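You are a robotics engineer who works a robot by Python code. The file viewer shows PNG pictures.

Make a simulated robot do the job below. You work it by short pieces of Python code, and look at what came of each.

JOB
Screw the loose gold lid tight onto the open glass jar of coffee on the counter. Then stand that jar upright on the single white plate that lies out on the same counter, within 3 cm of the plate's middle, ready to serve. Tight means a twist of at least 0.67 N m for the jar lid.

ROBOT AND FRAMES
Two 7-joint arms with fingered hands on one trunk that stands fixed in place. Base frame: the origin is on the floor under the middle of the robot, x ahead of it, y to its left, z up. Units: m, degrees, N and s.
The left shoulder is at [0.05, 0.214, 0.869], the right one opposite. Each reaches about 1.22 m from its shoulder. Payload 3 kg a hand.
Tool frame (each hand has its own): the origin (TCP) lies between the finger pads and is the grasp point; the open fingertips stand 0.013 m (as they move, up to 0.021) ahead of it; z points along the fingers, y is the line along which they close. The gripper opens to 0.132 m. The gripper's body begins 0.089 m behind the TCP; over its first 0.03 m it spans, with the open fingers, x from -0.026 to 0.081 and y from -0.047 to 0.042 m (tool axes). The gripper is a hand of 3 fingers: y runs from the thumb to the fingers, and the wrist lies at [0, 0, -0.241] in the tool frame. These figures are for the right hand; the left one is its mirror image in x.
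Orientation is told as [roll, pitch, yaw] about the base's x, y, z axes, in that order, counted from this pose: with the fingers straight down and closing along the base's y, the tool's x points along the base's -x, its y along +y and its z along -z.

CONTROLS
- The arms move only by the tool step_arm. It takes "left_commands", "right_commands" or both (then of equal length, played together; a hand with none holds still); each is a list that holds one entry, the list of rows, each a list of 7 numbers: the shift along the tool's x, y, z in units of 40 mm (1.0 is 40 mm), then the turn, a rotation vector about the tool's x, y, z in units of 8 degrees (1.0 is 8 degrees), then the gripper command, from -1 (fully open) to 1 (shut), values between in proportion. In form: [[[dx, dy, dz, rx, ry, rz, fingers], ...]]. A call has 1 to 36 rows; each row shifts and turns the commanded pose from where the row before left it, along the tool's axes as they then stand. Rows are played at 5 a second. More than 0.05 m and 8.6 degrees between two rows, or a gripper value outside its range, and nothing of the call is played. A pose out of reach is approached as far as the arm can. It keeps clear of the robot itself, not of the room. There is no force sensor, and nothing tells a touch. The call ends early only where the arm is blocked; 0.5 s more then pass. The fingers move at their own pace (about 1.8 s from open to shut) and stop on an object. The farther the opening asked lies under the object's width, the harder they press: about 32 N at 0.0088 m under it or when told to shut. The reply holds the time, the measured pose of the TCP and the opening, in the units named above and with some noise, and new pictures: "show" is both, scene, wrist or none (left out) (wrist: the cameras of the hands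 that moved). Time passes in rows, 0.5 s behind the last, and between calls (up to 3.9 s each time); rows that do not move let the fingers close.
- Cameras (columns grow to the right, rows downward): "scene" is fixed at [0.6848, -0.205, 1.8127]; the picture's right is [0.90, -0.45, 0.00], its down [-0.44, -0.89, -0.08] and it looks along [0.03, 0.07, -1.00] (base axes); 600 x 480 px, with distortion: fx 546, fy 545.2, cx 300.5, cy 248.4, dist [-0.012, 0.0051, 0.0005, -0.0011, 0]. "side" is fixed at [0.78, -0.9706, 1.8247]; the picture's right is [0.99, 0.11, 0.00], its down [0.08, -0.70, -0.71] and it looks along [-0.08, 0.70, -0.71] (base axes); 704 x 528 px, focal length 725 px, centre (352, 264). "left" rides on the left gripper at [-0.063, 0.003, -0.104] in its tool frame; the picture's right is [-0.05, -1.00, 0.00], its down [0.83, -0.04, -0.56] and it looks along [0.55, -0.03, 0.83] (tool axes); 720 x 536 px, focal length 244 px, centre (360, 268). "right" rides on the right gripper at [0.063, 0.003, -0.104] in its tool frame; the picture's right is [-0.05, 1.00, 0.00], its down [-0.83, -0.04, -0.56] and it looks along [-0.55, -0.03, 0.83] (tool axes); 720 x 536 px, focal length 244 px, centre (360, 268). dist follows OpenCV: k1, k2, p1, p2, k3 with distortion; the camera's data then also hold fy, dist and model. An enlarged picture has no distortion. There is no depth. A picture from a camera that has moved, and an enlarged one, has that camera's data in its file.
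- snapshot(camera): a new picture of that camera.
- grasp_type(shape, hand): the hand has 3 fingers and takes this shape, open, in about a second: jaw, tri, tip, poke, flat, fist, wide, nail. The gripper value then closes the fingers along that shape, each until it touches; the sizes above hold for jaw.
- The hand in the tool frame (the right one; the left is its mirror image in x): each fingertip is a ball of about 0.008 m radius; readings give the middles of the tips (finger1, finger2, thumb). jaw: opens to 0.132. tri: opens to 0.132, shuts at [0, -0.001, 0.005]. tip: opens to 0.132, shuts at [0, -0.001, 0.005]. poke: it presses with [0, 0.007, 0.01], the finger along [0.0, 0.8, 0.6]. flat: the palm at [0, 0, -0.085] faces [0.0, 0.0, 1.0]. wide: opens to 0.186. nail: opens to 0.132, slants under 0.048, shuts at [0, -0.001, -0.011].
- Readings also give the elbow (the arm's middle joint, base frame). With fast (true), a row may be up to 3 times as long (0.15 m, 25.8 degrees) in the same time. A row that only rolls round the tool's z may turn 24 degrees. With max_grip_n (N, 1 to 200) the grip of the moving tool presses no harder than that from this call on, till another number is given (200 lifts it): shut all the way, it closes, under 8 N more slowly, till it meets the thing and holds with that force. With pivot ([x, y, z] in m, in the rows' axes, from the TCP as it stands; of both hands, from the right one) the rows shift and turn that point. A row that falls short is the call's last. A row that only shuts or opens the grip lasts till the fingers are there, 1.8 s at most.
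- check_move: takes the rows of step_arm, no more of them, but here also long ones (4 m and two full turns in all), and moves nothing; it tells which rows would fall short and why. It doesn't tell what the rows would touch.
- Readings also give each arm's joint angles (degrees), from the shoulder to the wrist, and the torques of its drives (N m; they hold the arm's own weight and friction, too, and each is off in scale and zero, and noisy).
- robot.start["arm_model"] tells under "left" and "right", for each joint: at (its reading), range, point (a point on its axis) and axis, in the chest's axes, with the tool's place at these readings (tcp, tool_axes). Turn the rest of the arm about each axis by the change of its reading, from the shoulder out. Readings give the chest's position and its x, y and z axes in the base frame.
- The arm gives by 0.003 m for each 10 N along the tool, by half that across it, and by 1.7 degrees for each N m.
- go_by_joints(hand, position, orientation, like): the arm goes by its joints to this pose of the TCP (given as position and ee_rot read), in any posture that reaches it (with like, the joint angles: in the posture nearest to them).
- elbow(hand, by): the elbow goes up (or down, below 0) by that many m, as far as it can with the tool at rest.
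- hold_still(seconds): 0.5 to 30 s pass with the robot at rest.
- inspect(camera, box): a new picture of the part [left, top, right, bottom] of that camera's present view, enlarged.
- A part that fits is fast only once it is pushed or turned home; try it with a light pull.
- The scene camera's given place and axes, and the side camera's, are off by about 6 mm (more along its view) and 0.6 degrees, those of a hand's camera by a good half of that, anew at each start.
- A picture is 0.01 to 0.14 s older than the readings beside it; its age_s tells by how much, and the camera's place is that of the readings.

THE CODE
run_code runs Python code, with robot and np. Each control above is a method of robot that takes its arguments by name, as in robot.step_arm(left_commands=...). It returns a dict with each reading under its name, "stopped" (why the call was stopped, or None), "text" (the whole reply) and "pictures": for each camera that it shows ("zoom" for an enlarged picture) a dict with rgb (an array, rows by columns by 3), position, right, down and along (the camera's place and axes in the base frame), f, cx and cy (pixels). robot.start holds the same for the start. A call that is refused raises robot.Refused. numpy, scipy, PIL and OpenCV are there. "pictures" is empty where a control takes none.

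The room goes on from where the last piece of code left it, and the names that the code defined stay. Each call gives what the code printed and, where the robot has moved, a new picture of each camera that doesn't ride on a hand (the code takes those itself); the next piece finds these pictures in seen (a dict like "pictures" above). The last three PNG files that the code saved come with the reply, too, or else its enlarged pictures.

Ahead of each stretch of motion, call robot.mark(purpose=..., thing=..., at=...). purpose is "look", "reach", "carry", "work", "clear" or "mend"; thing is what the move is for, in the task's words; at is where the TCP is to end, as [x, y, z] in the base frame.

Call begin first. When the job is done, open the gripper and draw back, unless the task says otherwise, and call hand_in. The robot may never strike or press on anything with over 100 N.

Request:
begin()

```text
The code runs in /workdir/runs/start0.
clock: 0.0
left_position: [0.5288, 0.0665, 1.1172]
left_ee_rot: [0.0, 0.1, -12.5]
left_gripper_width: 0.1319
left_shape: jaw
left_fingertips: [[-0.0117, 0.0738, 0.0059], [0.0112, 0.0737, 0.0053], [-0.0002, -0.0749, 0.0042]]
left_joint angles: [-17.4, 5.2, 0.2, 18.2, -0.4, 30.5, 94.8]
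left_joint torques: [0.38, -15.11, 0.4, -4.25, 0.05, -0.1, -0.08]
left_elbow: [0.2959, 0.1412, 1.4595]
right_position: [0.4556, -0.2789, 1.1676]
right_ee_rot: [0.0, 0.0, -12.6]
right_gripper_width: 0.1318
right_shape: jaw
right_fingertips: [[0.0121, 0.0738, 0.0049], [-0.0119, 0.0739, 0.0049], [-0.0001, -0.0756, 0.0038]]
right_joint angles: [3.4, 0.7, 3.7, 20.3, -7.4, 32.2, -82.1]
right_joint torques: [-0.19, -11.29, 0.2, -3.77, 0.03, -0.08, -0.08]
right_elbow: [0.2053, -0.2564, 1.4888]
chest position: [0.0001, -0.0, 0.9538]
chest axes: [[1.0, 0.0, 0.0], [0.0, 1.0, 0.0], [0.0, 0.0, 1.0]]
at 0 s; pictures: scene, side
```

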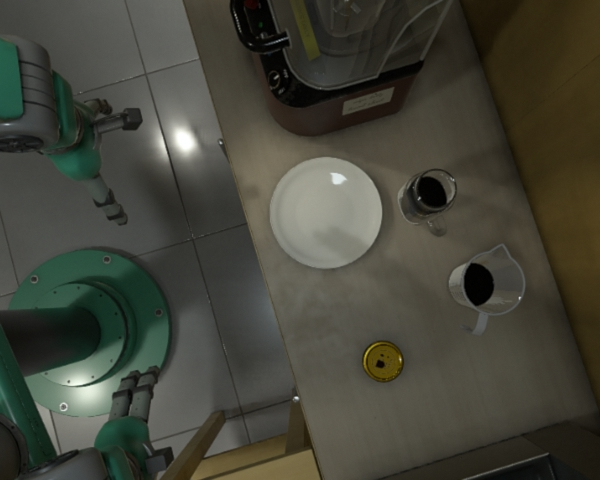

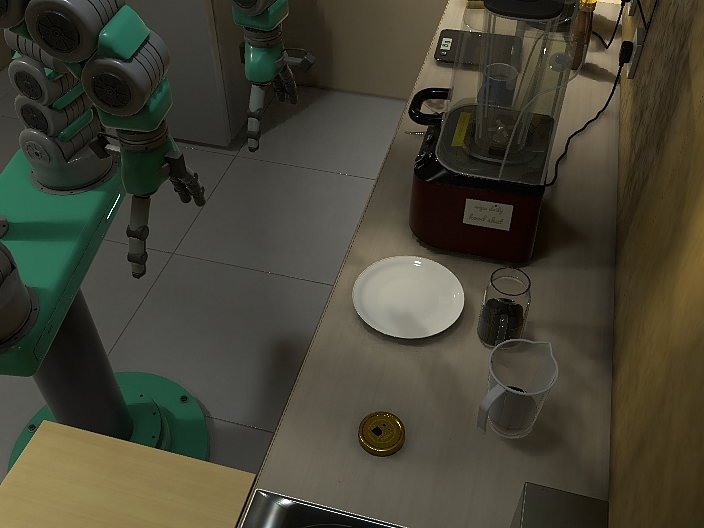

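```python
import json
s=robot.start
print(s.keys())
for k,v in s.items():
    if k not in('pictures','text'): print(k, v)
for k,p in s['pictures'].items():
    print(k,{a:b for a,b in p.items() if a!='rgb'})
r1=robot.inspect(camera='scene',box=[380,150,480,250])
r2=robot.inspect(camera='side',box=[455,255,555,360])
r3=robot.inspect(camera='side',box=[345,400,425,470])
for r in (r1,r2,r3):
    print({a:b for a,b in r['pictures']['zoom'].items() if a!='rgb'}, r['pictures']['zoom']['rgb'].shape)
```

```text
dict_keys(['stopped', 'text', 'clock', 'left_position', 'left_ee_rot', 'left_gripper_width', 'left_shape', 'left_fingertips', 'left_joint angles', 'left_joint torques', 'left_elbow', 'right_position', 'right_ee_rot', 'right_gripper_width', 'right_shape', 'right_fingertips', 'right_joint angles', 'right_joint torques', 'right_elbow', 'chest position', 'chest axes', 'pictures', 'arm_model'])
stopped None
clock 0.0
left_position [0.5288, 0.0665, 1.1172]
left_ee_rot [0.0, 0.1, -12.5]
left_gripper_width 0.1319
left_shape jaw
left_fingertips [[-0.0117, 0.0738, 0.0059], [0.0112, 0.0737, 0.0053], [-0.0002, -0.0749, 0.0042]]
left_joint angles [-17.4, 5.2, 0.2, 18.2, -0.4, 30.5, 94.8]
left_joint torques [0.38, -15.11, 0.4, -4.25, 0.05, -0.1, -0.08]
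left_elbow [0.2959, 0.1412, 1.4595]
right_position [0.4556, -0.2789, 1.1676]
right_ee_rot [0.0, 0.0, -12.6]
right_gripper_width 0.1318
right_shape jaw
right_fingertips [[0.0121, 0.0738, 0.0049], [-0.0119, 0.0739, 0.0049], [-0.0001, -0.0756, 0.0038]]
right_joint angles [3.4, 0.7, 3.7, 20.3, -7.4, 32.2, -82.1]
right_joint torques [-0.19, -11.29, 0.2, -3.77, 0.03, -0.08, -0.08]
right_elbow [0.2053, -0.2564, 1.4888]
chest position [0.0001, -0.0, 0.9538]
chest axes [[1.0, 0.0, 0.0], [0.0, 1.0, 0.0], [0.0, 0.0, 1.0]]
arm_model {'left': {'at': [-17.36, 5.22, 0.21, 18.2, -0.4, 30.51, 94.77], 'range': [[-141.0, 141.0], [-24.0, 37.0], [-36.0, 36.0], [-17.0, 37.0], [-164.0, 164.0], [-39.0, 39.0], [-172.0, 172.0]], 'point': [[0.05, 0.2137, -0.085], [0.0697, 0.2076, 0.15], [0.1088, 0.1957, 0.2959], [0.2942, 0.1396, 0.5039], [0.3665, 0.1172, 0.5059], [0.529, 0.0668, 0.4057], [0.529, 0.0668, 0.3457]], 'axis': [[0.0, 0.0, 1.0], [0.8953, 2.8633, 0.0], [-1.8381, 0.5748, 0.5395], [1.1861, 3.82, -0.0285], [-0.9547, 0.2962, -0.0269], [0.8891, 2.8652, -0.0003], [0.0, 0.0001, 1.0]], 'slides': [False, False, False, False, False, False, False], 'tcp': [0.5291, 0.0667, 0.1644], 'tool_axes': [[-0.9764, 0.216, -0.0001], [0.216, 0.9764, -0.0001], [0.0, -0.0001, -1.0]]}, 'right': {'at': [3.45, 0.69, 3.7, 20.33, -7.44, 32.16, -82.09], 'range': [[-141.0, 141.0], [-24.0, 37.0], [-36.0, 36.0], [-17.0, 37.0], [-164.0, 164.0], [-39.0, 39.0], [-172.0, 172.0]], 'point': [[0.05, -0.2138, -0.085], [0.0527, -0.2139, 0.1515], [0.0579, -0.2191, 0.3028], [0.2063, -0.2591, 0.5364], [0.2814, -0.2651, 0.545], [0.4545, -0.2789, 0.4555], [0.4545, -0.2789, 0.3955]], 'axis': [[0.0, 0.0, -1.0], [0.1803, 2.9946, 0.0], [1.9951, -0.1201, -0.0726], [0.2571, 3.9585, 0.5143], [0.9904, -0.0791, 0.1134], [0.2387, 2.9905, -0.0001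], [0.0004, -0.0001, -1.0]], 'slides': [False, False, False, False, False, False, False], 'tcp': [0.4546, -0.2789, 0.2142], 'tool_axes': [[-0.9764, 0.2159, -0.0004], [0.2159, 0.9764, 0.0], [0.0004, -0.0001, -1.0]]}}
scene {'position': array([ 0.6848, -0.205 ,  1.8127]), 'right': array([ 0.8952, -0.4457,  0.    ]), 'down': array([-0.4443, -0.8925, -0.0781]), 'along': array([ 0.0348,  0.07  , -0.9969]), 'f': 546.0, 'cx': 300.5, 'cy': 248.4, 'fy': 545.2, 'dist': array([-0.012 ,  0.0051,  0.0005, -0.0011,  0.    ]), 'model': 'radial', 'age_s': 0.095}
right {'position': array([ 0.3931, -0.2614,  1.2717]), 'right': array([2.663e-01, 9.639e-01, 9.000e-04]), 'down': array([ 0.8021, -0.222 ,  0.5544]), 'along': array([ 0.5346, -0.1469, -0.8322]), 'f': 244.0, 'cx': 360.0, 'cy': 268.0, 'age_s': 0.074}
left {'position': array([0.5927, 0.0567, 1.2207]), 'right': array([-1.662e-01, -9.861e-01,  7.000e-04]), 'down': array([-0.8209,  0.1388,  0.554 ]), 'along': array([-0.5464,  0.0915, -0.8325]), 'f': 244.0, 'cx': 360.0, 'cy': 268.0, 'age_s': 0.07}
side {'position': array([ 0.78  , -0.9706,  1.8247]), 'right': array([0.9942, 0.1075, 0.    ]), 'down': array([ 0.0758, -0.7011, -0.709 ]), 'along': array([-0.0762,  0.7049, -0.7052]), 'f': 725.3, 'cx': 352.0, 'cy': 264.0, 'age_s': 0.081}
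{'position': array([ 0.6848, -0.205 ,  1.8127]), 'right': array([ 0.8952, -0.4457,  0.    ]), 'down': array([-0.4443, -0.8925, -0.0781]), 'along': array([ 0.0348,  0.07  , -0.9969]), 'f': 2602.1, 'cx': -318.7, 'cy': 471.0, 'age_s': 0.095} (479, 600, 3)
{'position': array([ 0.78  , -0.9706,  1.8247]), 'right': array([0.9942, 0.1075, 0.    ]), 'down': array([ 0.0758, -0.7011, -0.709 ]), 'along': array([-0.0762,  0.7049, -0.7052]), 'f': 3647.4, 'cx': -417.4, 'cy': 45.3, 'age_s': 0.081} (528, 704, 3)
{'position': array([ 0.78  , -0.9706,  1.8247]), 'right': array([0.9942, 0.1075, 0.    ]), 'down': array([ 0.0758, -0.7011, -0.709 ]), 'along': array([-0.0762,  0.7049, -0.7052]), 'f': 5471.1, 'cx': 103.1, 'cy': -1025.8, 'age_s': 0.081} (528, 704, 3)
at 0 s; pictures: 002_zoom.png, 003_zoom.png, 004_zoom.png
```

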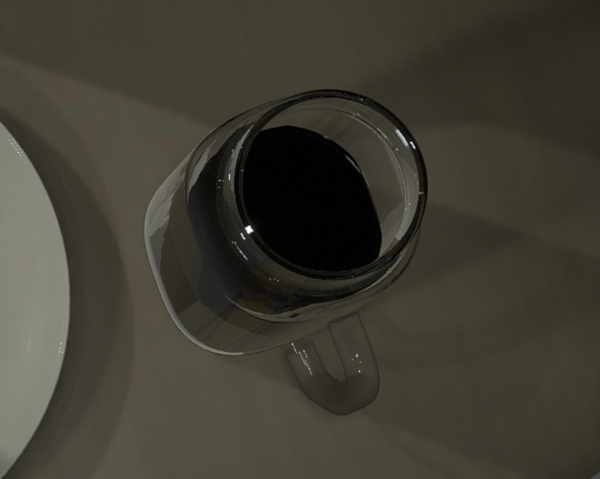

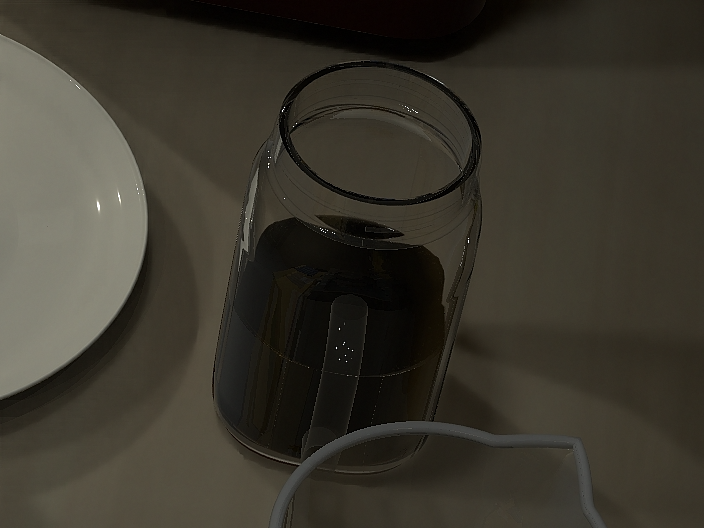

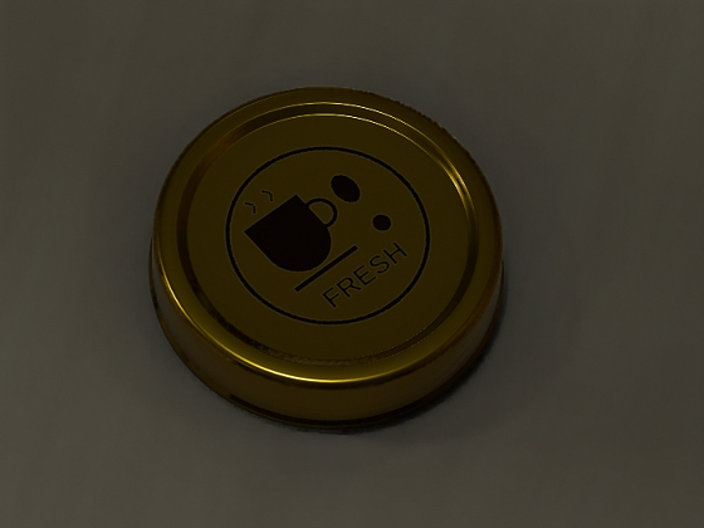

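```python
from PIL import Image, ImageDraw
import cv2
Z={}
Z['jar_scene']=r1['pictures']['zoom'];Z['jar_side']=r2['pictures']['zoom'];Z['lid_side']=r3['pictures']['zoom']
Z['lid_scene']=robot.inspect(camera='scene',box=[345,330,425,394])['pictures']['zoom']
Z['plate_scene']=robot.inspect(camera='scene',box=[250,150,405,274])['pictures']['zoom']
Z['plate_side']=robot.inspect(camera='side',box=[335,240,485,352])['pictures']['zoom']
def save(p,name,gamma=1.0):
    a=p['rgb'] if isinstance(p,dict) else p
    a=(255*(a/255.)**gamma).astype(np.uint8)
    Image.fromarray(a).save(name)
for k in ['lid_scene','plate_scene','plate_side']: save(Z[k],k+'.png',0.6)
```

```text
at 0 s; pictures: lid_scene.png, plate_scene.png, plate_side.png
```

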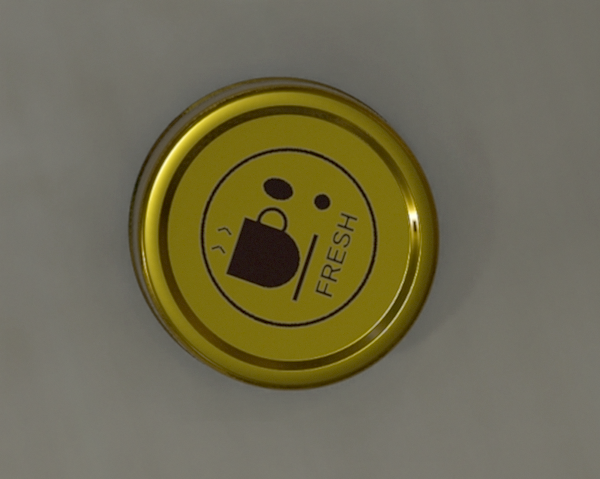

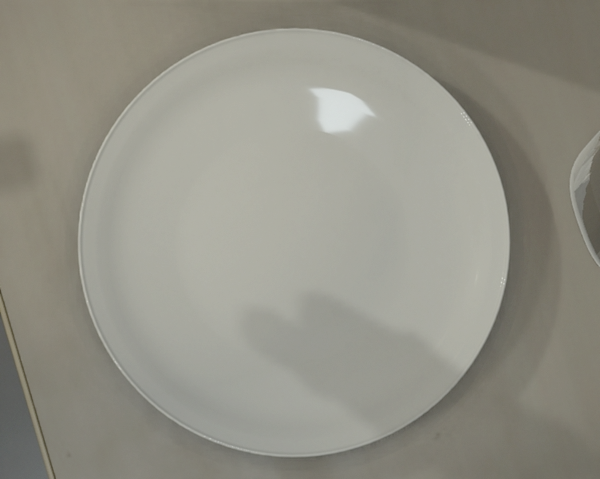

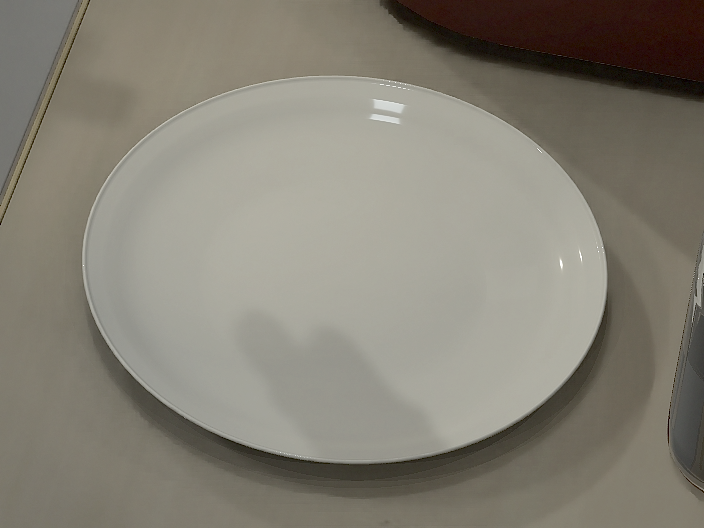

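```python
save(s['pictures']['left'],'l0.png',0.7);save(s['pictures']['right'],'r0.png',0.7)
a=cv2.resize(s['pictures']['side']['rgb'],None,fx=2,fy=2,interpolation=cv2.INTER_CUBIC);save(a,'side0.png',0.6)
```

```text
at 0 s; pictures: l0.png, r0.png, side0.png
```

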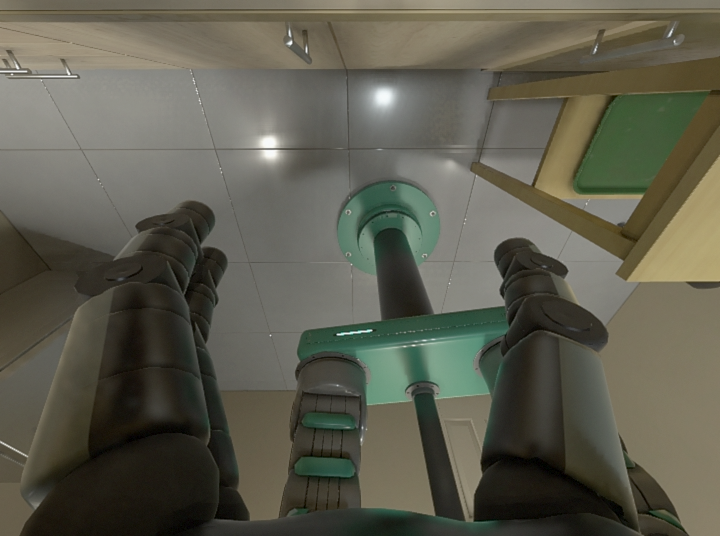

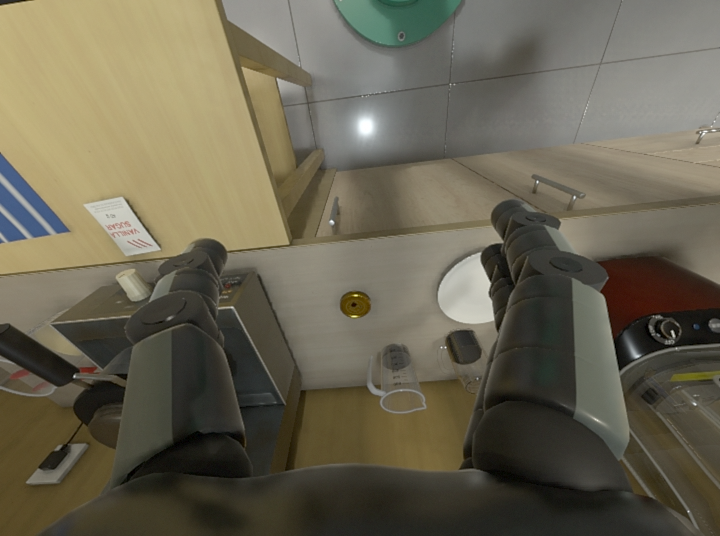

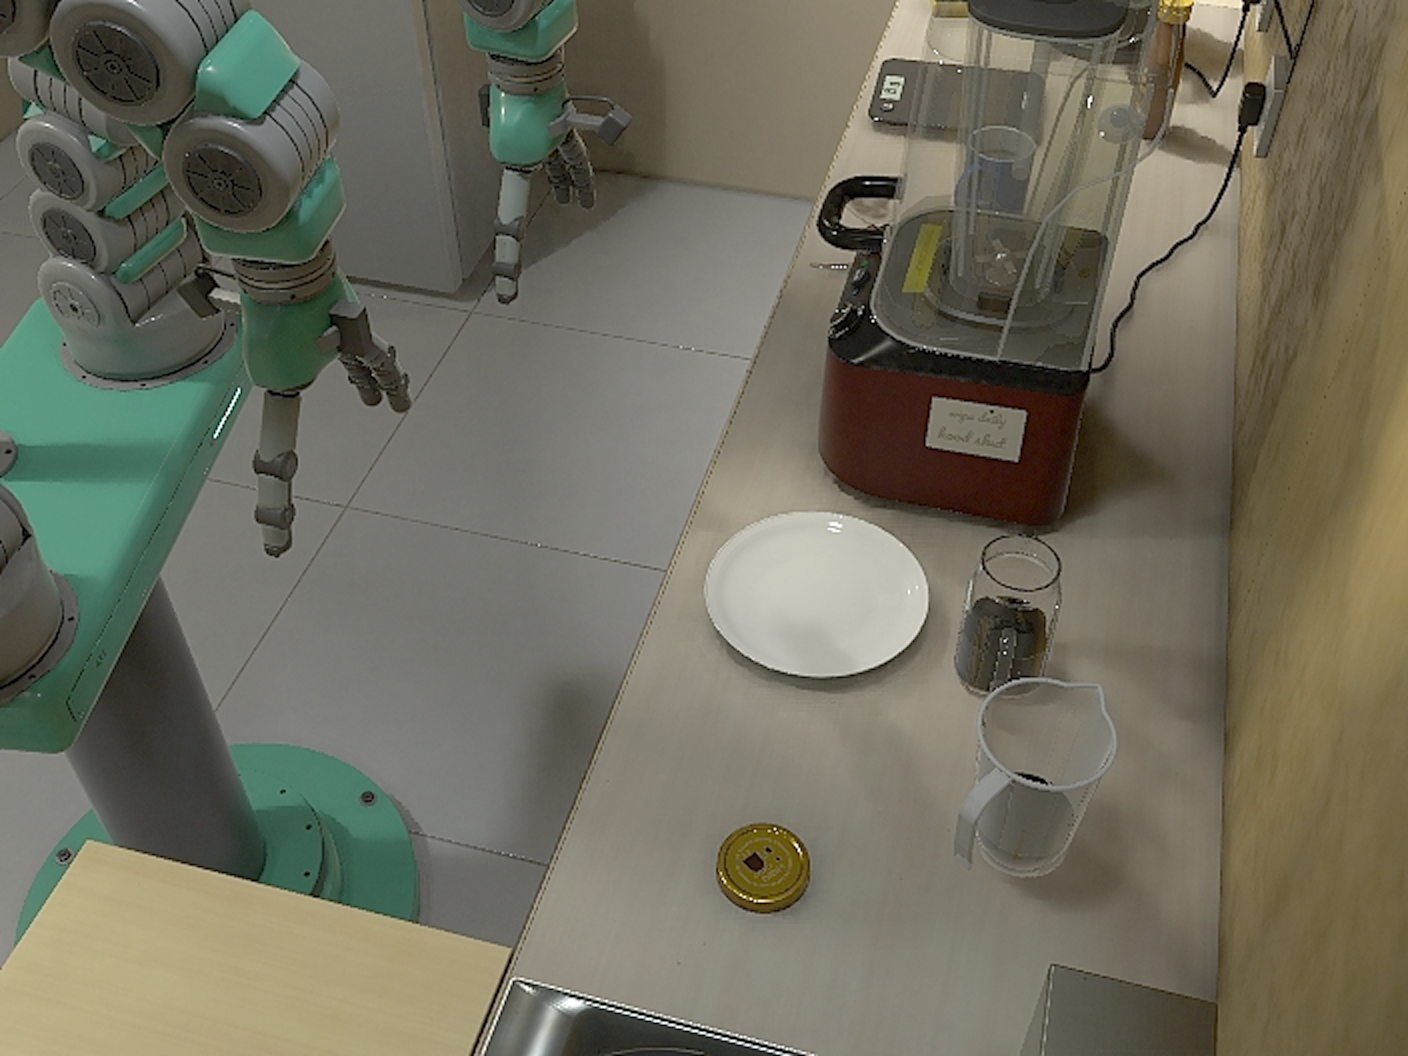

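```python
from scipy.optimize import least_squares
from scipy.spatial.transform import Rotation as Rot
def ray(p,u,v):
    x=(u-p['cx'])/p['f']; y=(v-p['cy'])/p.get('fy',p['f'])
    if 'dist' in p and p['dist'] is not None:
        q=cv2.undistortPoints(np.array([[[x,y]]],float),np.eye(3),np.array(p['dist'],float))[0,0];x,y=q
    d=np.array(p['right'])*x+np.array(p['down'])*y+np.array(p['along'])
    return np.array(p['position']),d/np.linalg.norm(d)
def proj(p,X):
    X=np.atleast_2d(X)-np.array(p['position'])
    c=np.stack([X@np.array(p['right']),X@np.array(p['down']),X@np.array(p['along'])],1)
    x=c[:,0]/c[:,2];y=c[:,1]/c[:,2]
    if 'dist' in p and p['dist'] is not None:
        k1,k2,p1,p2,k3=p['dist'];r2=x*x+y*y;f=1+k1*r2+k2*r2*r2
        x,y=x*f+2*p1*x*y+p2*(r2+2*x*x),y*f+p1*(r2+2*y*y)+2*p2*x*y
    return np.stack([p['cx']+p['f']*x,p['cy']+p.get('fy',p['f'])*y],1)
def onz(p,u,v,z):
    o,d=ray(p,u,v);return o+d*(z-o[2])/d[2]
def tri(*obs):
    A=np.zeros((3,3));b=np.zeros(3);R=[]
    for p,u,v in obs:
        o,d=ray(p,u,v);M=np.eye(3)-np.outer(d,d);A+=M;b+=M@o;R.append((o,M))
    X=np.linalg.solve(A,b)
    return X,[round(float(np.linalg.norm(M@(X-o))),4) for o,M in R]
np.set_printoptions(precision=4,suppress=True)
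print('lid small dot',tri((Z['lid_scene'],322,202),(Z['lid_side'],382,222)))
print('lid bean',tri((Z['lid_scene'],277.5,188.5),(Z['lid_side'],345,188)))
print('lid ctr',tri((Z['lid_scene'],289,237),(Z['lid_side'],328,235)))
print('lid ctr+wrist',tri((Z['lid_scene'],289,237),(Z['lid_side'],328,235),(s['pictures']['right'],354.5,306)))
def fitcircle(obs,x0,show=True):
    # obs list of (pic, pts)
    def res(x):
        out=[]
        for p,pts in obs:
            for u,v in pts:
                q=onz(p,u,v,x[2]);out.append(np.hypot(*(q[:2]-x[:2]))-x[3])
        return out
    r=least_squares(res,x0)
    if show: print(r.x,np.abs(r.fun).max())
    return r.x
jar_sc=[(236,185),(426,192),(325,90),(335,278),(266,114),(400,121),(258,246),(402,247)]
jar_si=[(279,122),(481,142),(365,61),(390,206),(305,80),(445,85),(310,180),(460,183)]
print('jar');fitcircle([(Z['jar_scene'],jar_sc),(Z['jar_side'],jar_si)],[0.93,-0.2,1.0,0.03])
pl_sc=[(79,243),(510,243),(295,28),(295,457),(140,93),(447,92),(144,397),(447,394)]
pl_si=[(82,262),(607,275),(330,75),(350,464),(150,132),(540,147),(150,392),(540,407)]
print('plate');fitcircle([(Z['plate_scene'],pl_sc),(Z['plate_side'],pl_si)],[0.78,-0.1,0.9,0.1])
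```

```text
lid small dot (array([ 0.7694, -0.3704,  0.879 ]), [0.0017, 0.0017])
lid bean (array([ 0.7616, -0.3632,  0.8789]), [0.0015, 0.0015])
lid ctr (array([ 0.759 , -0.3741,  0.8785]), [0.0016, 0.0016])
lid ctr+wrist (array([ 0.7571, -0.3724,  0.8654]), [0.0044, 0.0066, 0.0061])
jar
[ 0.9406 -0.1574  0.999   0.0308] 0.00353561169622095
plate
[ 0.7843 -0.1046  0.8925  0.0965] 0.002306769287087132
at 0 s; pictures: none, as the robot has not moved
```

```python
for k in ['jar_scene','jar_side']:
    a=cv2.resize(Z[k]['rgb'],None,fx=2,fy=2,interpolation=cv2.INTER_CUBIC);save(np.clip(a*2.2,0,255),k+'.png',0.65)
zz=robot.inspect(camera='right',box=[420,310,510,400])['pictures']['zoom'];Z['jar_r0']=zz;save(zz,'jar_r0.png',0.7)
SC=s['pictures']['scene'];SI=s['pictures']['side']
zc=0.865
for n,uv in dict(edge1=(185,0),edge2=(322,478),bl1=(270,112),bl2=(295,134),bl3=(400,110),wall1=(462,0),wall2=(598,410)).items(): print(n,onz(SC,*uv,zc))
for n,uv in dict(bl1=(412,232),bl2=(450,252),bl3=(528,264),edge=(255,490),edge2=(410,100)).items(): print('side',n,onz(SI,*uv,zc))
print('jug rim');fitcircle([(SC,[(464,285),(525,282),(494,314),(480,256)]),(SI,[(489,364),(557,370),(525,394),(515,339)])],[0.97,-0.33,1.0,0.05])
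print('jug handle',tri((SC,478,333),(SI,481,415)))
print('jar handle',tri((Z['jar_scene'],345,412),(Z['jar_side'],345,335)))
```

```text
edge1 [0.7323 0.3592 0.865 ]
edge2 [ 0.577  -0.5032  0.865 ]
bl1 [0.778  0.1037 0.865 ]
bl2 [0.7999 0.0481 0.865 ]
bl3 [0.9868 0.0041 0.865 ]
wall1 [1.1821 0.1361 0.865 ]
wall2 [ 1.05   -0.6136  0.865 ]
side bl1 [0.7838 0.0899 0.865 ]
side bl2 [0.8587 0.0411 0.865 ]
side bl3 [1.0046 0.0242 0.865 ]
side edge [ 0.5877 -0.4814  0.865 ]
side edge2 [0.7556 0.5653 0.865 ]
jug rim
[ 0.951  -0.3229  0.9996  0.0469] 0.003011666382015721
jug handle (array([ 0.8997, -0.3855,  0.9623]), [0.002, 0.002])
jar handle (array([ 0.9244, -0.2239,  0.9747]), [0.0092, 0.0092])
at 0 s; pictures: jar_scene.png, jar_side.png, jar_r0.png
```

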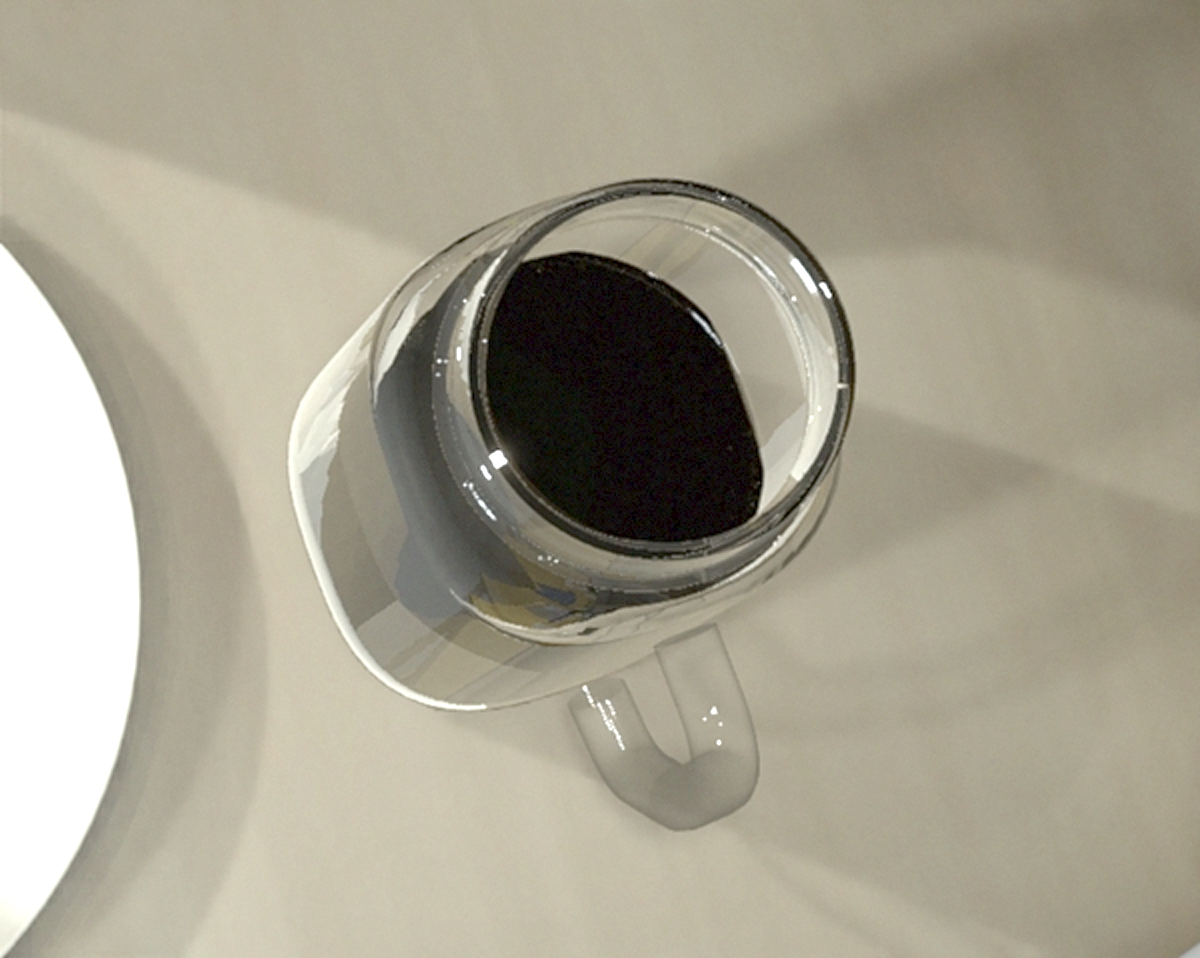

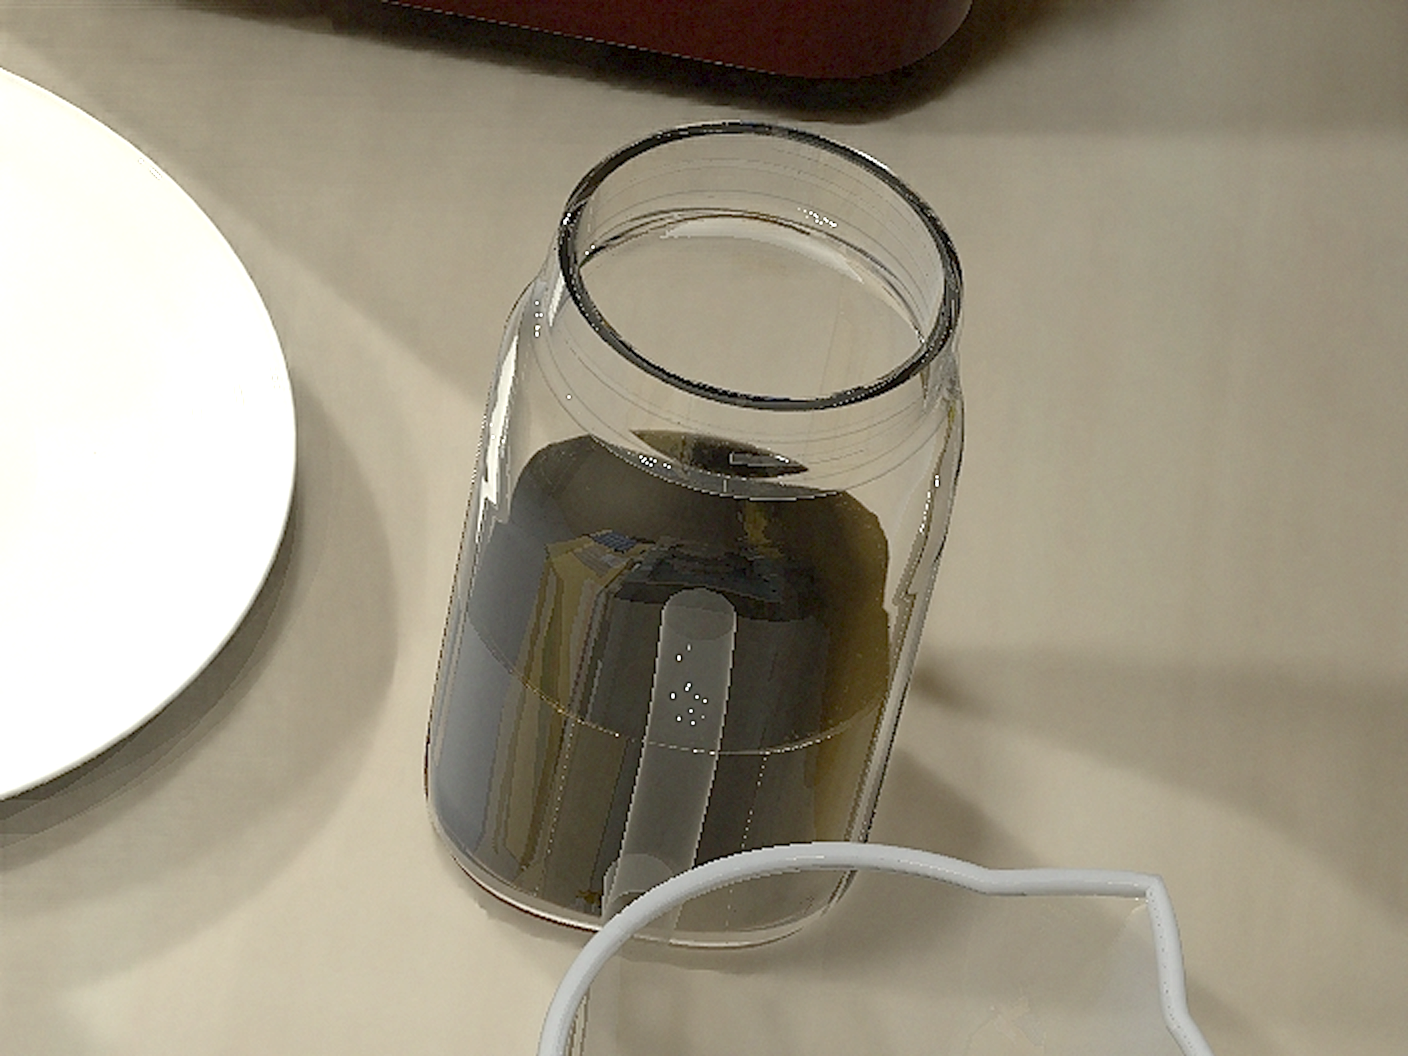

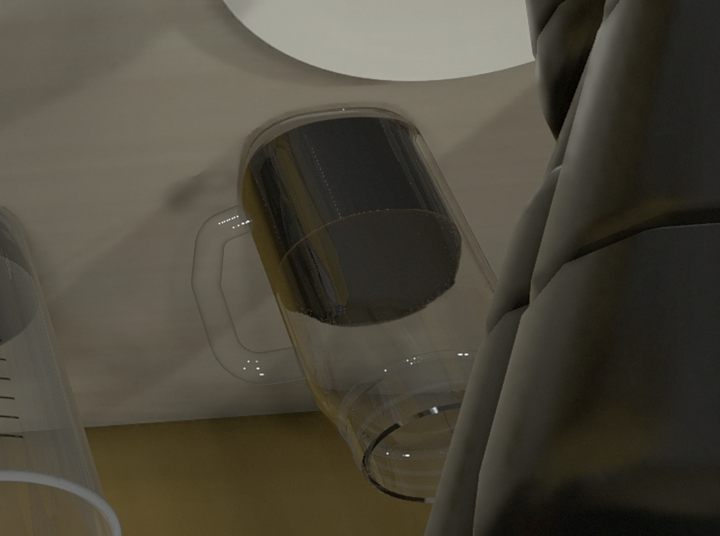

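```python
R0=np.diag([-1.,1,-1])
def e2R(e): return Rot.from_euler('xyz',e,degrees=True).as_matrix()@R0
def R2e(R): return Rot.from_matrix(R@R0).as_euler('xyz',degrees=True)
def pose(r,h): return np.array(r[h+'_position'],float),e2R(r[h+'_ee_rot'])
def row(p0,Ra,p1,Rb,g):
    return list(Ra.T@(np.array(p1)-p0)/0.04)+list(np.degrees(Rot.from_matrix(Ra.T@Rb).as_rotvec())/8)+[g]
def rows_from(p,R,poses):
    out=[]
    for p1,R1,g in poses:
        out.append([float(x) for x in row(p,R,p1,R1,g)]);p,R=np.array(p1),R1
    return out
def down(yaw): return e2R([0,0,yaw])
def side(yaw,pitch): return e2R([0,-(90-pitch),yaw])
print(side(-37,10))
pR,RR=pose(s,'right');pL,RL=pose(s,'left')
J=np.array([0.9406,-0.1574,0.999]);LID=np.array([0.759,-0.374,0.872])
def chk(h,poses,start=None):
    p,R=start if start is not None else pose(s,h)
    r=robot.check_move(**{h+'_commands':[rows_from(p,R,poses)]});print(r['text']);return r
r=chk('right',[(LID+[0,0,.08],down(-12),0),(LID,down(-12),0),(LID+[0,0,.18],down(-12),0),(J+[0,0,.04],down(-12),0),(J+[0,0,-.01],down(-12),0)])
print(r.keys())
Rg=side(-37,10);G=np.array([J[0],J[1],0.93])
r=chk('left',[(G-0.14*Rg[:,2]+[0,0,0.03],Rg,-1),(G,Rg,-1),(np.array([0.784,-0.105,0.96]),Rg,-1),(np.array([0.784,-0.105,0.935]),Rg,-1),(np.array([0.784,-0.105,0.935])-0.12*Rg[:,2],Rg,-1)])
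```

```text
[[-0.1387  0.6018  0.7865]
 [ 0.1045  0.7986 -0.5927]
 [-0.9848  0.     -0.1736]]
right hand would fall short: row 3, 4, 5 (row 3: joint 6 at its end (1 is at the shoulder); short by 0.007 m and 0.0 degrees; no clear posture reaches the last pose from here; it does with the tool turned by [16.0, -25.0, 0.0] degrees about the base axes)
right fingertips at the last pose, as now bent (base frame): [[0.943, -0.081, 0.985], [0.966, -0.086, 0.985], [0.924, -0.23, 0.986]]
dict_keys(['stopped', 'text', 'right hand would fall short', 'right fingertips at the last pose, as now bent (base frame)', 'pictures'])
every row is in reach
left fingertips at the last pose, as now bent (base frame): [[0.74, 0.021, 0.968], [0.737, 0.024, 0.945], [0.648, -0.096, 0.957]]
at 0 s; pictures: scene, side
```

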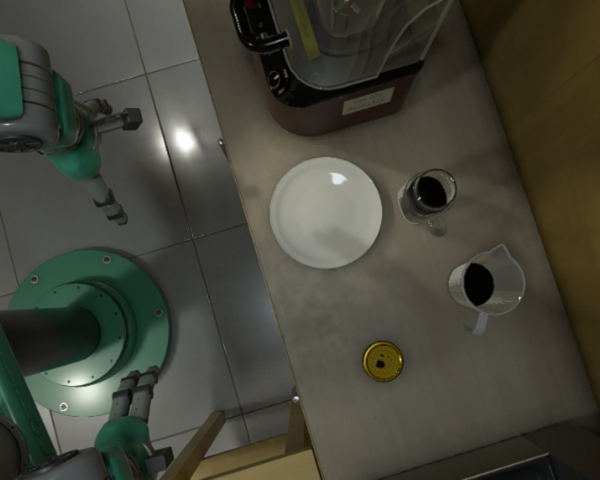

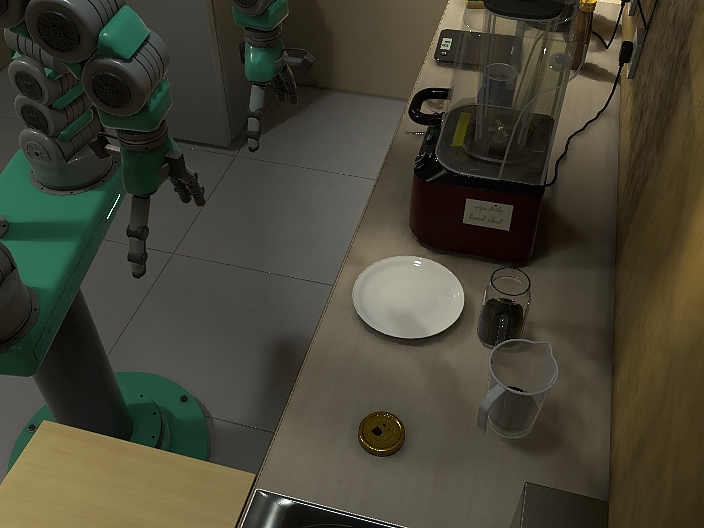

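```python
def ok(h,poses,start=None):
    p,R=start if start is not None else pose(s,h)
    r=robot.check_move(**{h+'_commands':[rows_from(p,R,poses)]})
    return r.get(h+' hand would fall short')
for y in (-0.15,-0.27,-0.35):
  for z in (0.99,1.03,1.06):
    o=[]
    for x in (0.66,0.70,0.74,0.78,0.82):
        o.append('.' if not ok('right',[(np.array([x,y,z]),down(-12),0)]) else 'X')
    print(y,z,o)
print(ok('right',[(np.array([0.78,-0.27,1.03]),down(-12),0)]))
```

```text
-0.15 0.99 ['.', '.', '.', '.', 'X']
-0.15 1.03 ['.', '.', '.', '.', 'X']
-0.15 1.06 ['.', '.', '.', 'X', 'X']
-0.27 0.99 ['.', '.', '.', '.', 'X']
-0.27 1.03 ['.', '.', '.', '.', 'X']
-0.27 1.06 ['.', '.', '.', 'X', 'X']
-0.35 0.99 ['.', '.', '.', '.', 'X']
-0.35 1.03 ['.', '.', '.', 'X', 'X']
-0.35 1.06 ['.', '.', '.', 'X', 'X']
None
at 0 s; pictures: scene, side
```

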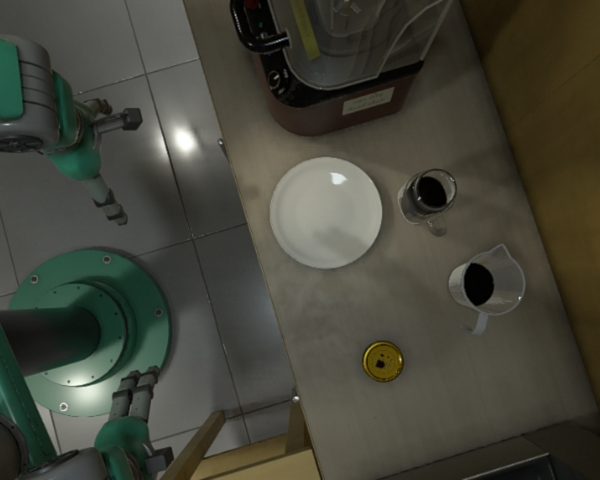

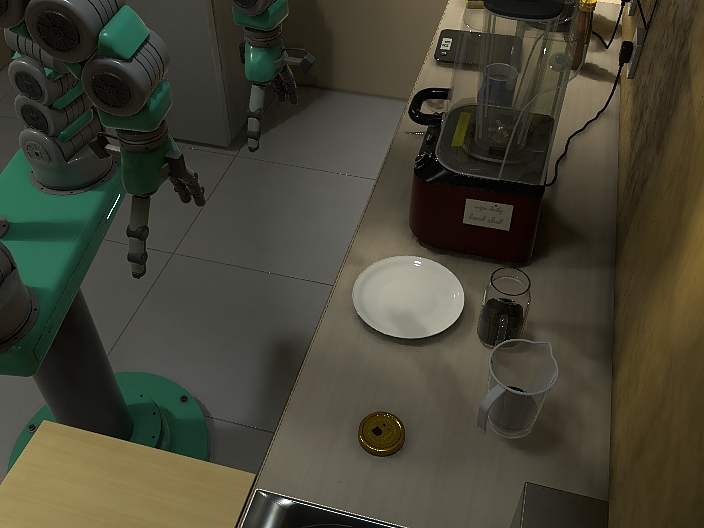

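```python
def tips(r,h):
    p,R=pose(r,h);return p+np.array(r[h+'_fingertips'])@R.T
def overlay(p,name,pts=(),lines=(),scale=1,gamma=0.6,gain=1.0,rad=None):
    a=cv2.resize(p['rgb'],None,fx=scale,fy=scale,interpolation=cv2.INTER_CUBIC)
    a=(255*np.clip(a*gain/255.,0,1)**gamma).astype(np.uint8)
    im=Image.fromarray(a);d=ImageDraw.Draw(im)
    f=lambda X:(proj(p,X)+0.5)*scale-0.5
    for X in pts:
        u,v=f(X)[0];d.line([u-4,v,u+4,v],fill=(255,0,0));d.line([u,v-4,u,v+4],fill=(255,0,0))
        if rad:
            dep=(np.array(X)-p['position'])@p['along'];rr=rad*p['f']/dep*scale;d.ellipse([u-rr,v-rr,u+rr,v+rr],outline=(0,255,255))
    for i,L in enumerate(lines):
        d.line([tuple(q) for q in f(np.array(L))],fill=[(0,255,0),(255,0,255),(0,200,255),(255,128,0)][i%4])
    im.save(name)
def circ(c,r,R=np.eye(3),n=73):
    t=np.linspace(0,2*np.pi,n);return np.array(c)+np.stack([r*np.cos(t),r*np.sin(t),0*t],1)@R.T
Z['hands_side']=robot.inspect(camera='side',box=[0,0,380,285])['pictures']['zoom']
Z['hands_scene']=robot.inspect(camera='scene',box=[0,60,220,236])['pictures']['zoom']
Z['hands_scene2']=robot.inspect(camera='scene',box=[60,350,220,478])['pictures']['zoom']
T=list(tips(s,'left'))+list(tips(s,'right'))
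ax=[pR-RR[:,2]*d for d in (0,0.089,0.138,0.2,0.241,0.3)]+[pL-RL[:,2]*d for d in (0,0.089,0.138,0.2)]
overlay(Z['hands_side'],'a.png',T+ax,scale=2,rad=0.008)
overlay(Z['hands_scene'],'b.png',T,scale=2,rad=0.008)
overlay(Z['hands_scene2'],'c.png',T,scale=2,rad=0.008)
```

```text
at 0 s; pictures: a.png, b.png, c.png
```

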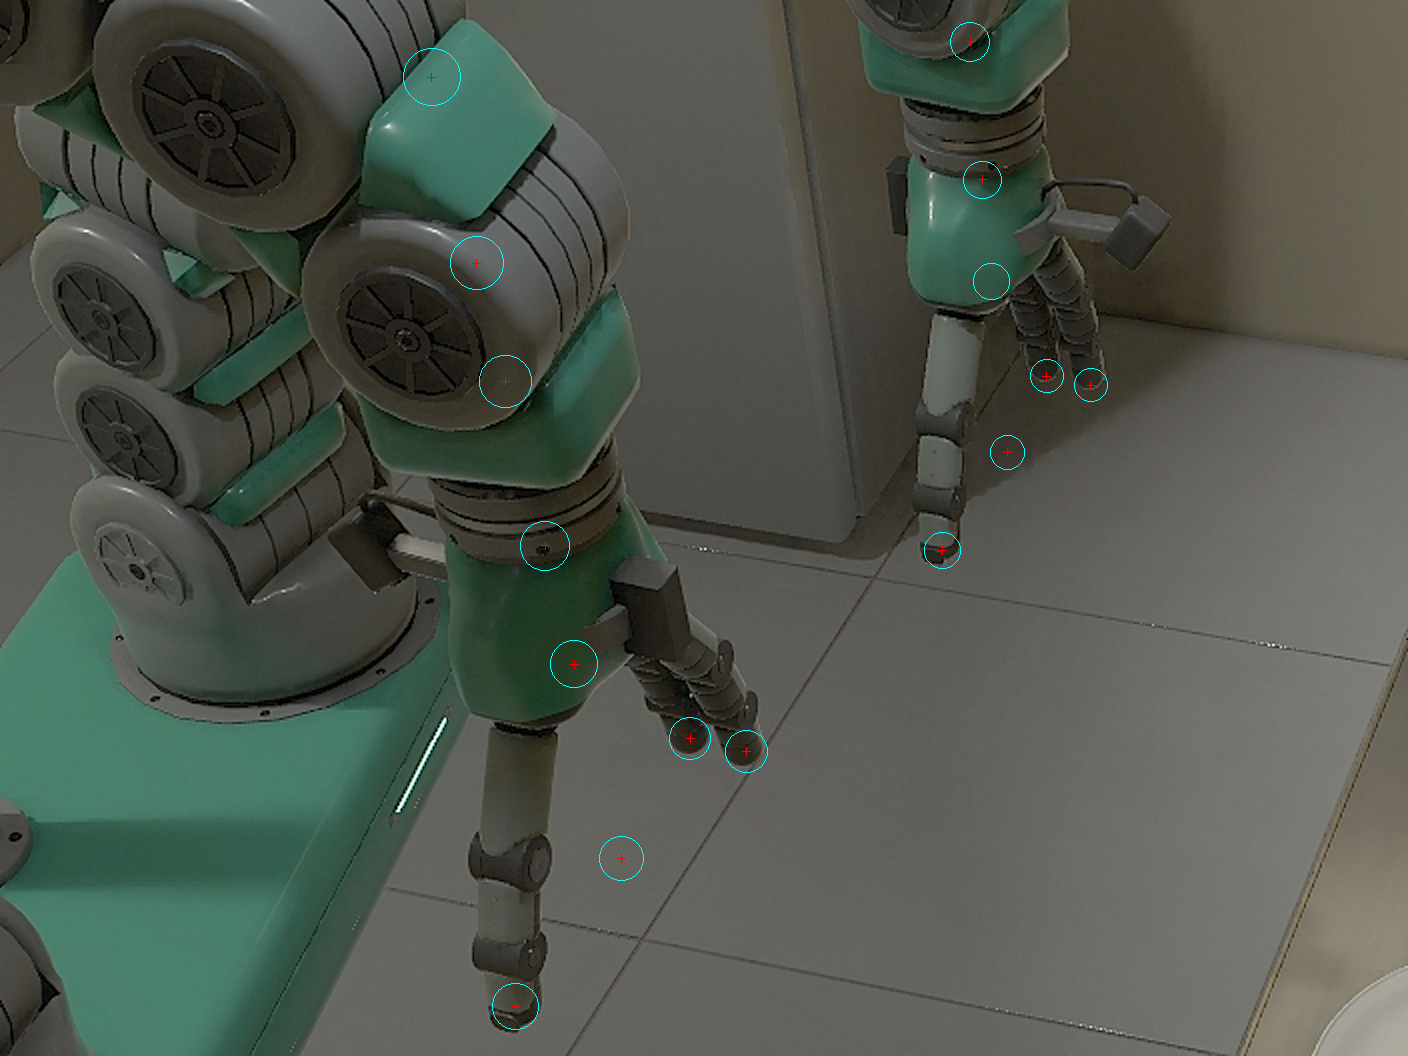

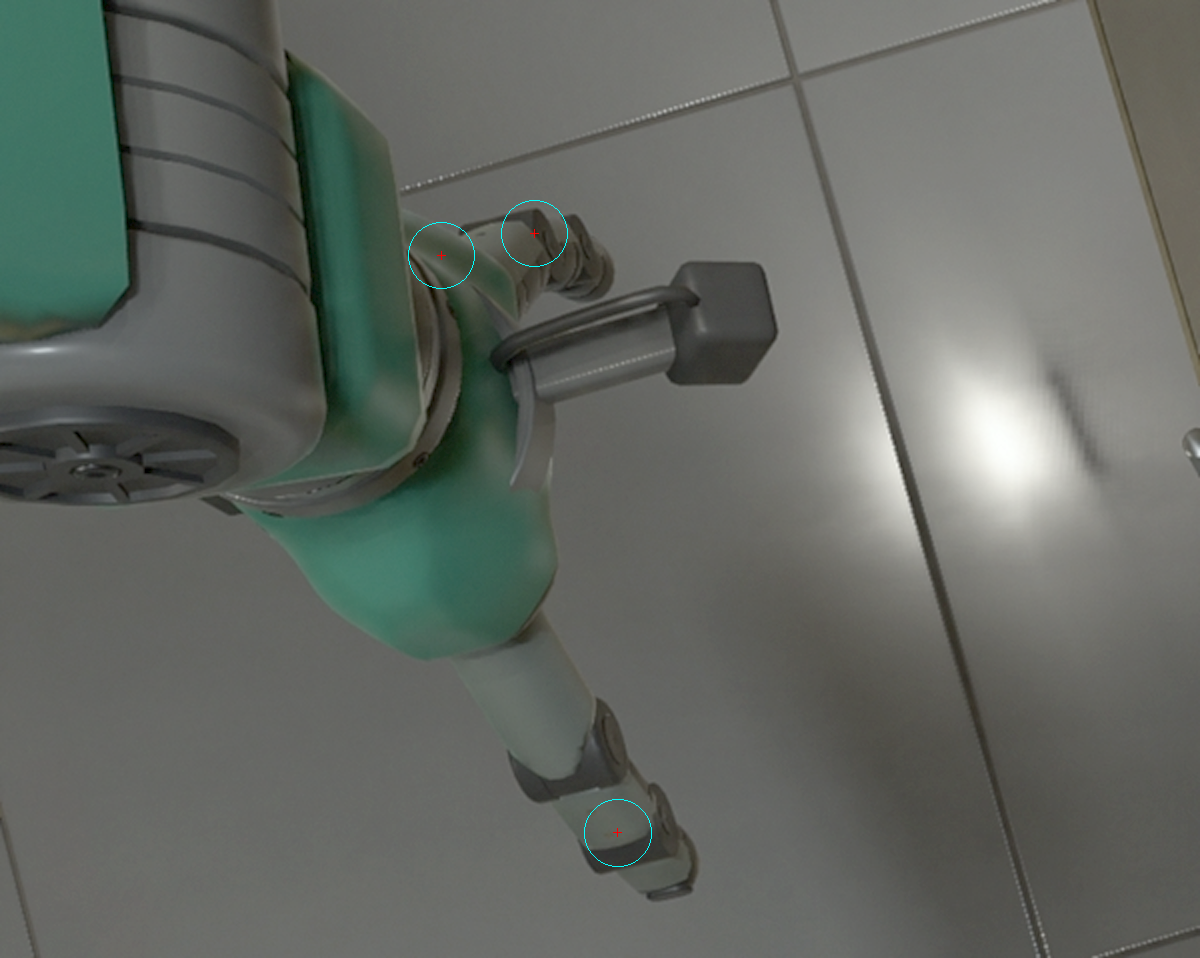

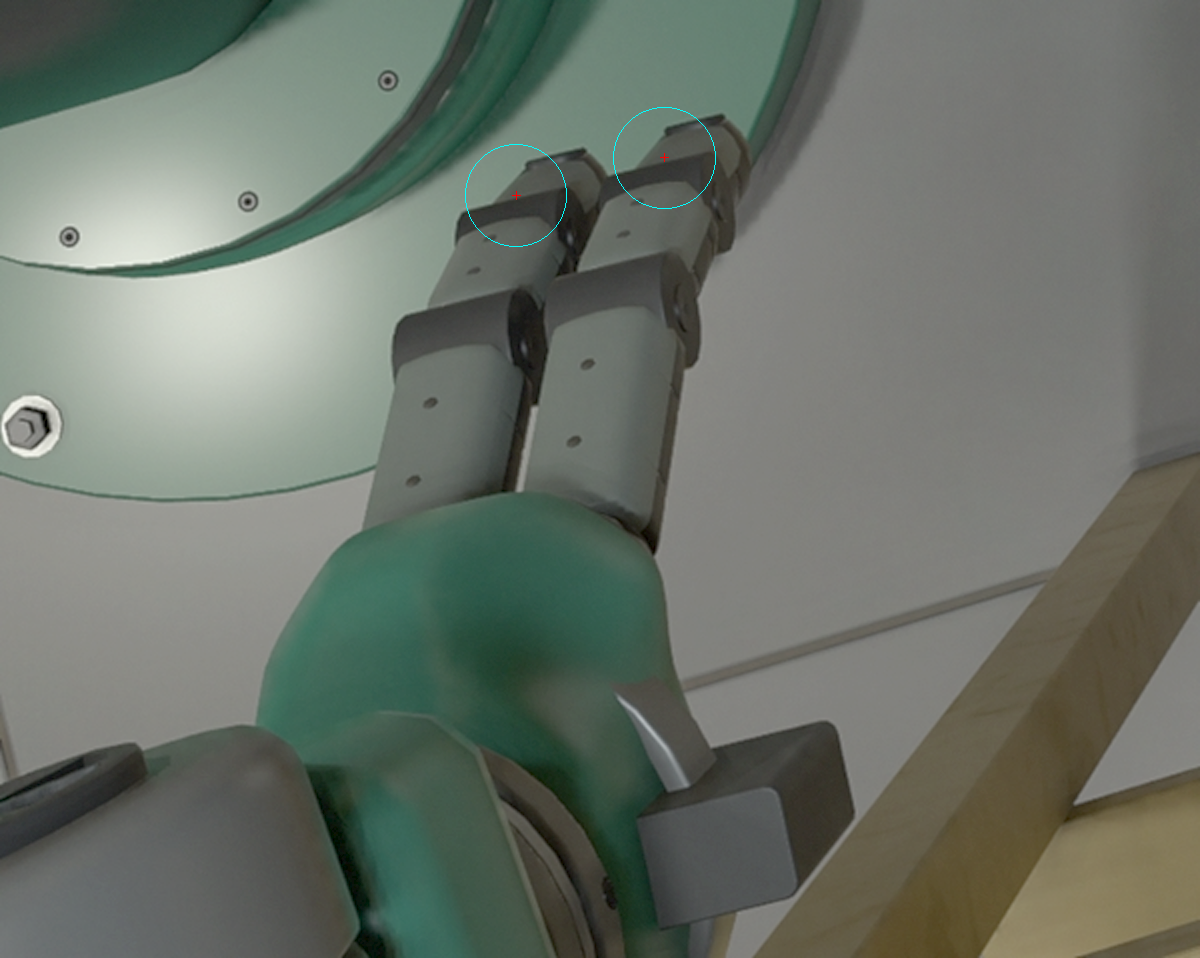

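```python
Z['r_mid']=robot.inspect(camera='right',box=[170,130,570,428])['pictures']['zoom']
Z['r_lid']=robot.inspect(camera='right',box=[315,275,395,335])['pictures']['zoom']
Z['l_mid']=robot.inspect(camera='left',box=[150,100,570,412])['pictures']['zoom']
overlay(Z['r_mid'],'a.png',list(tips(s,'right')),scale=2,rad=0.008)
overlay(Z['r_lid'],'b.png',[],scale=1)
overlay(Z['l_mid'],'c.png',list(tips(s,'left')),scale=2,rad=0.008)
```

```text
at 0 s; pictures: a.png, b.png, c.png
```

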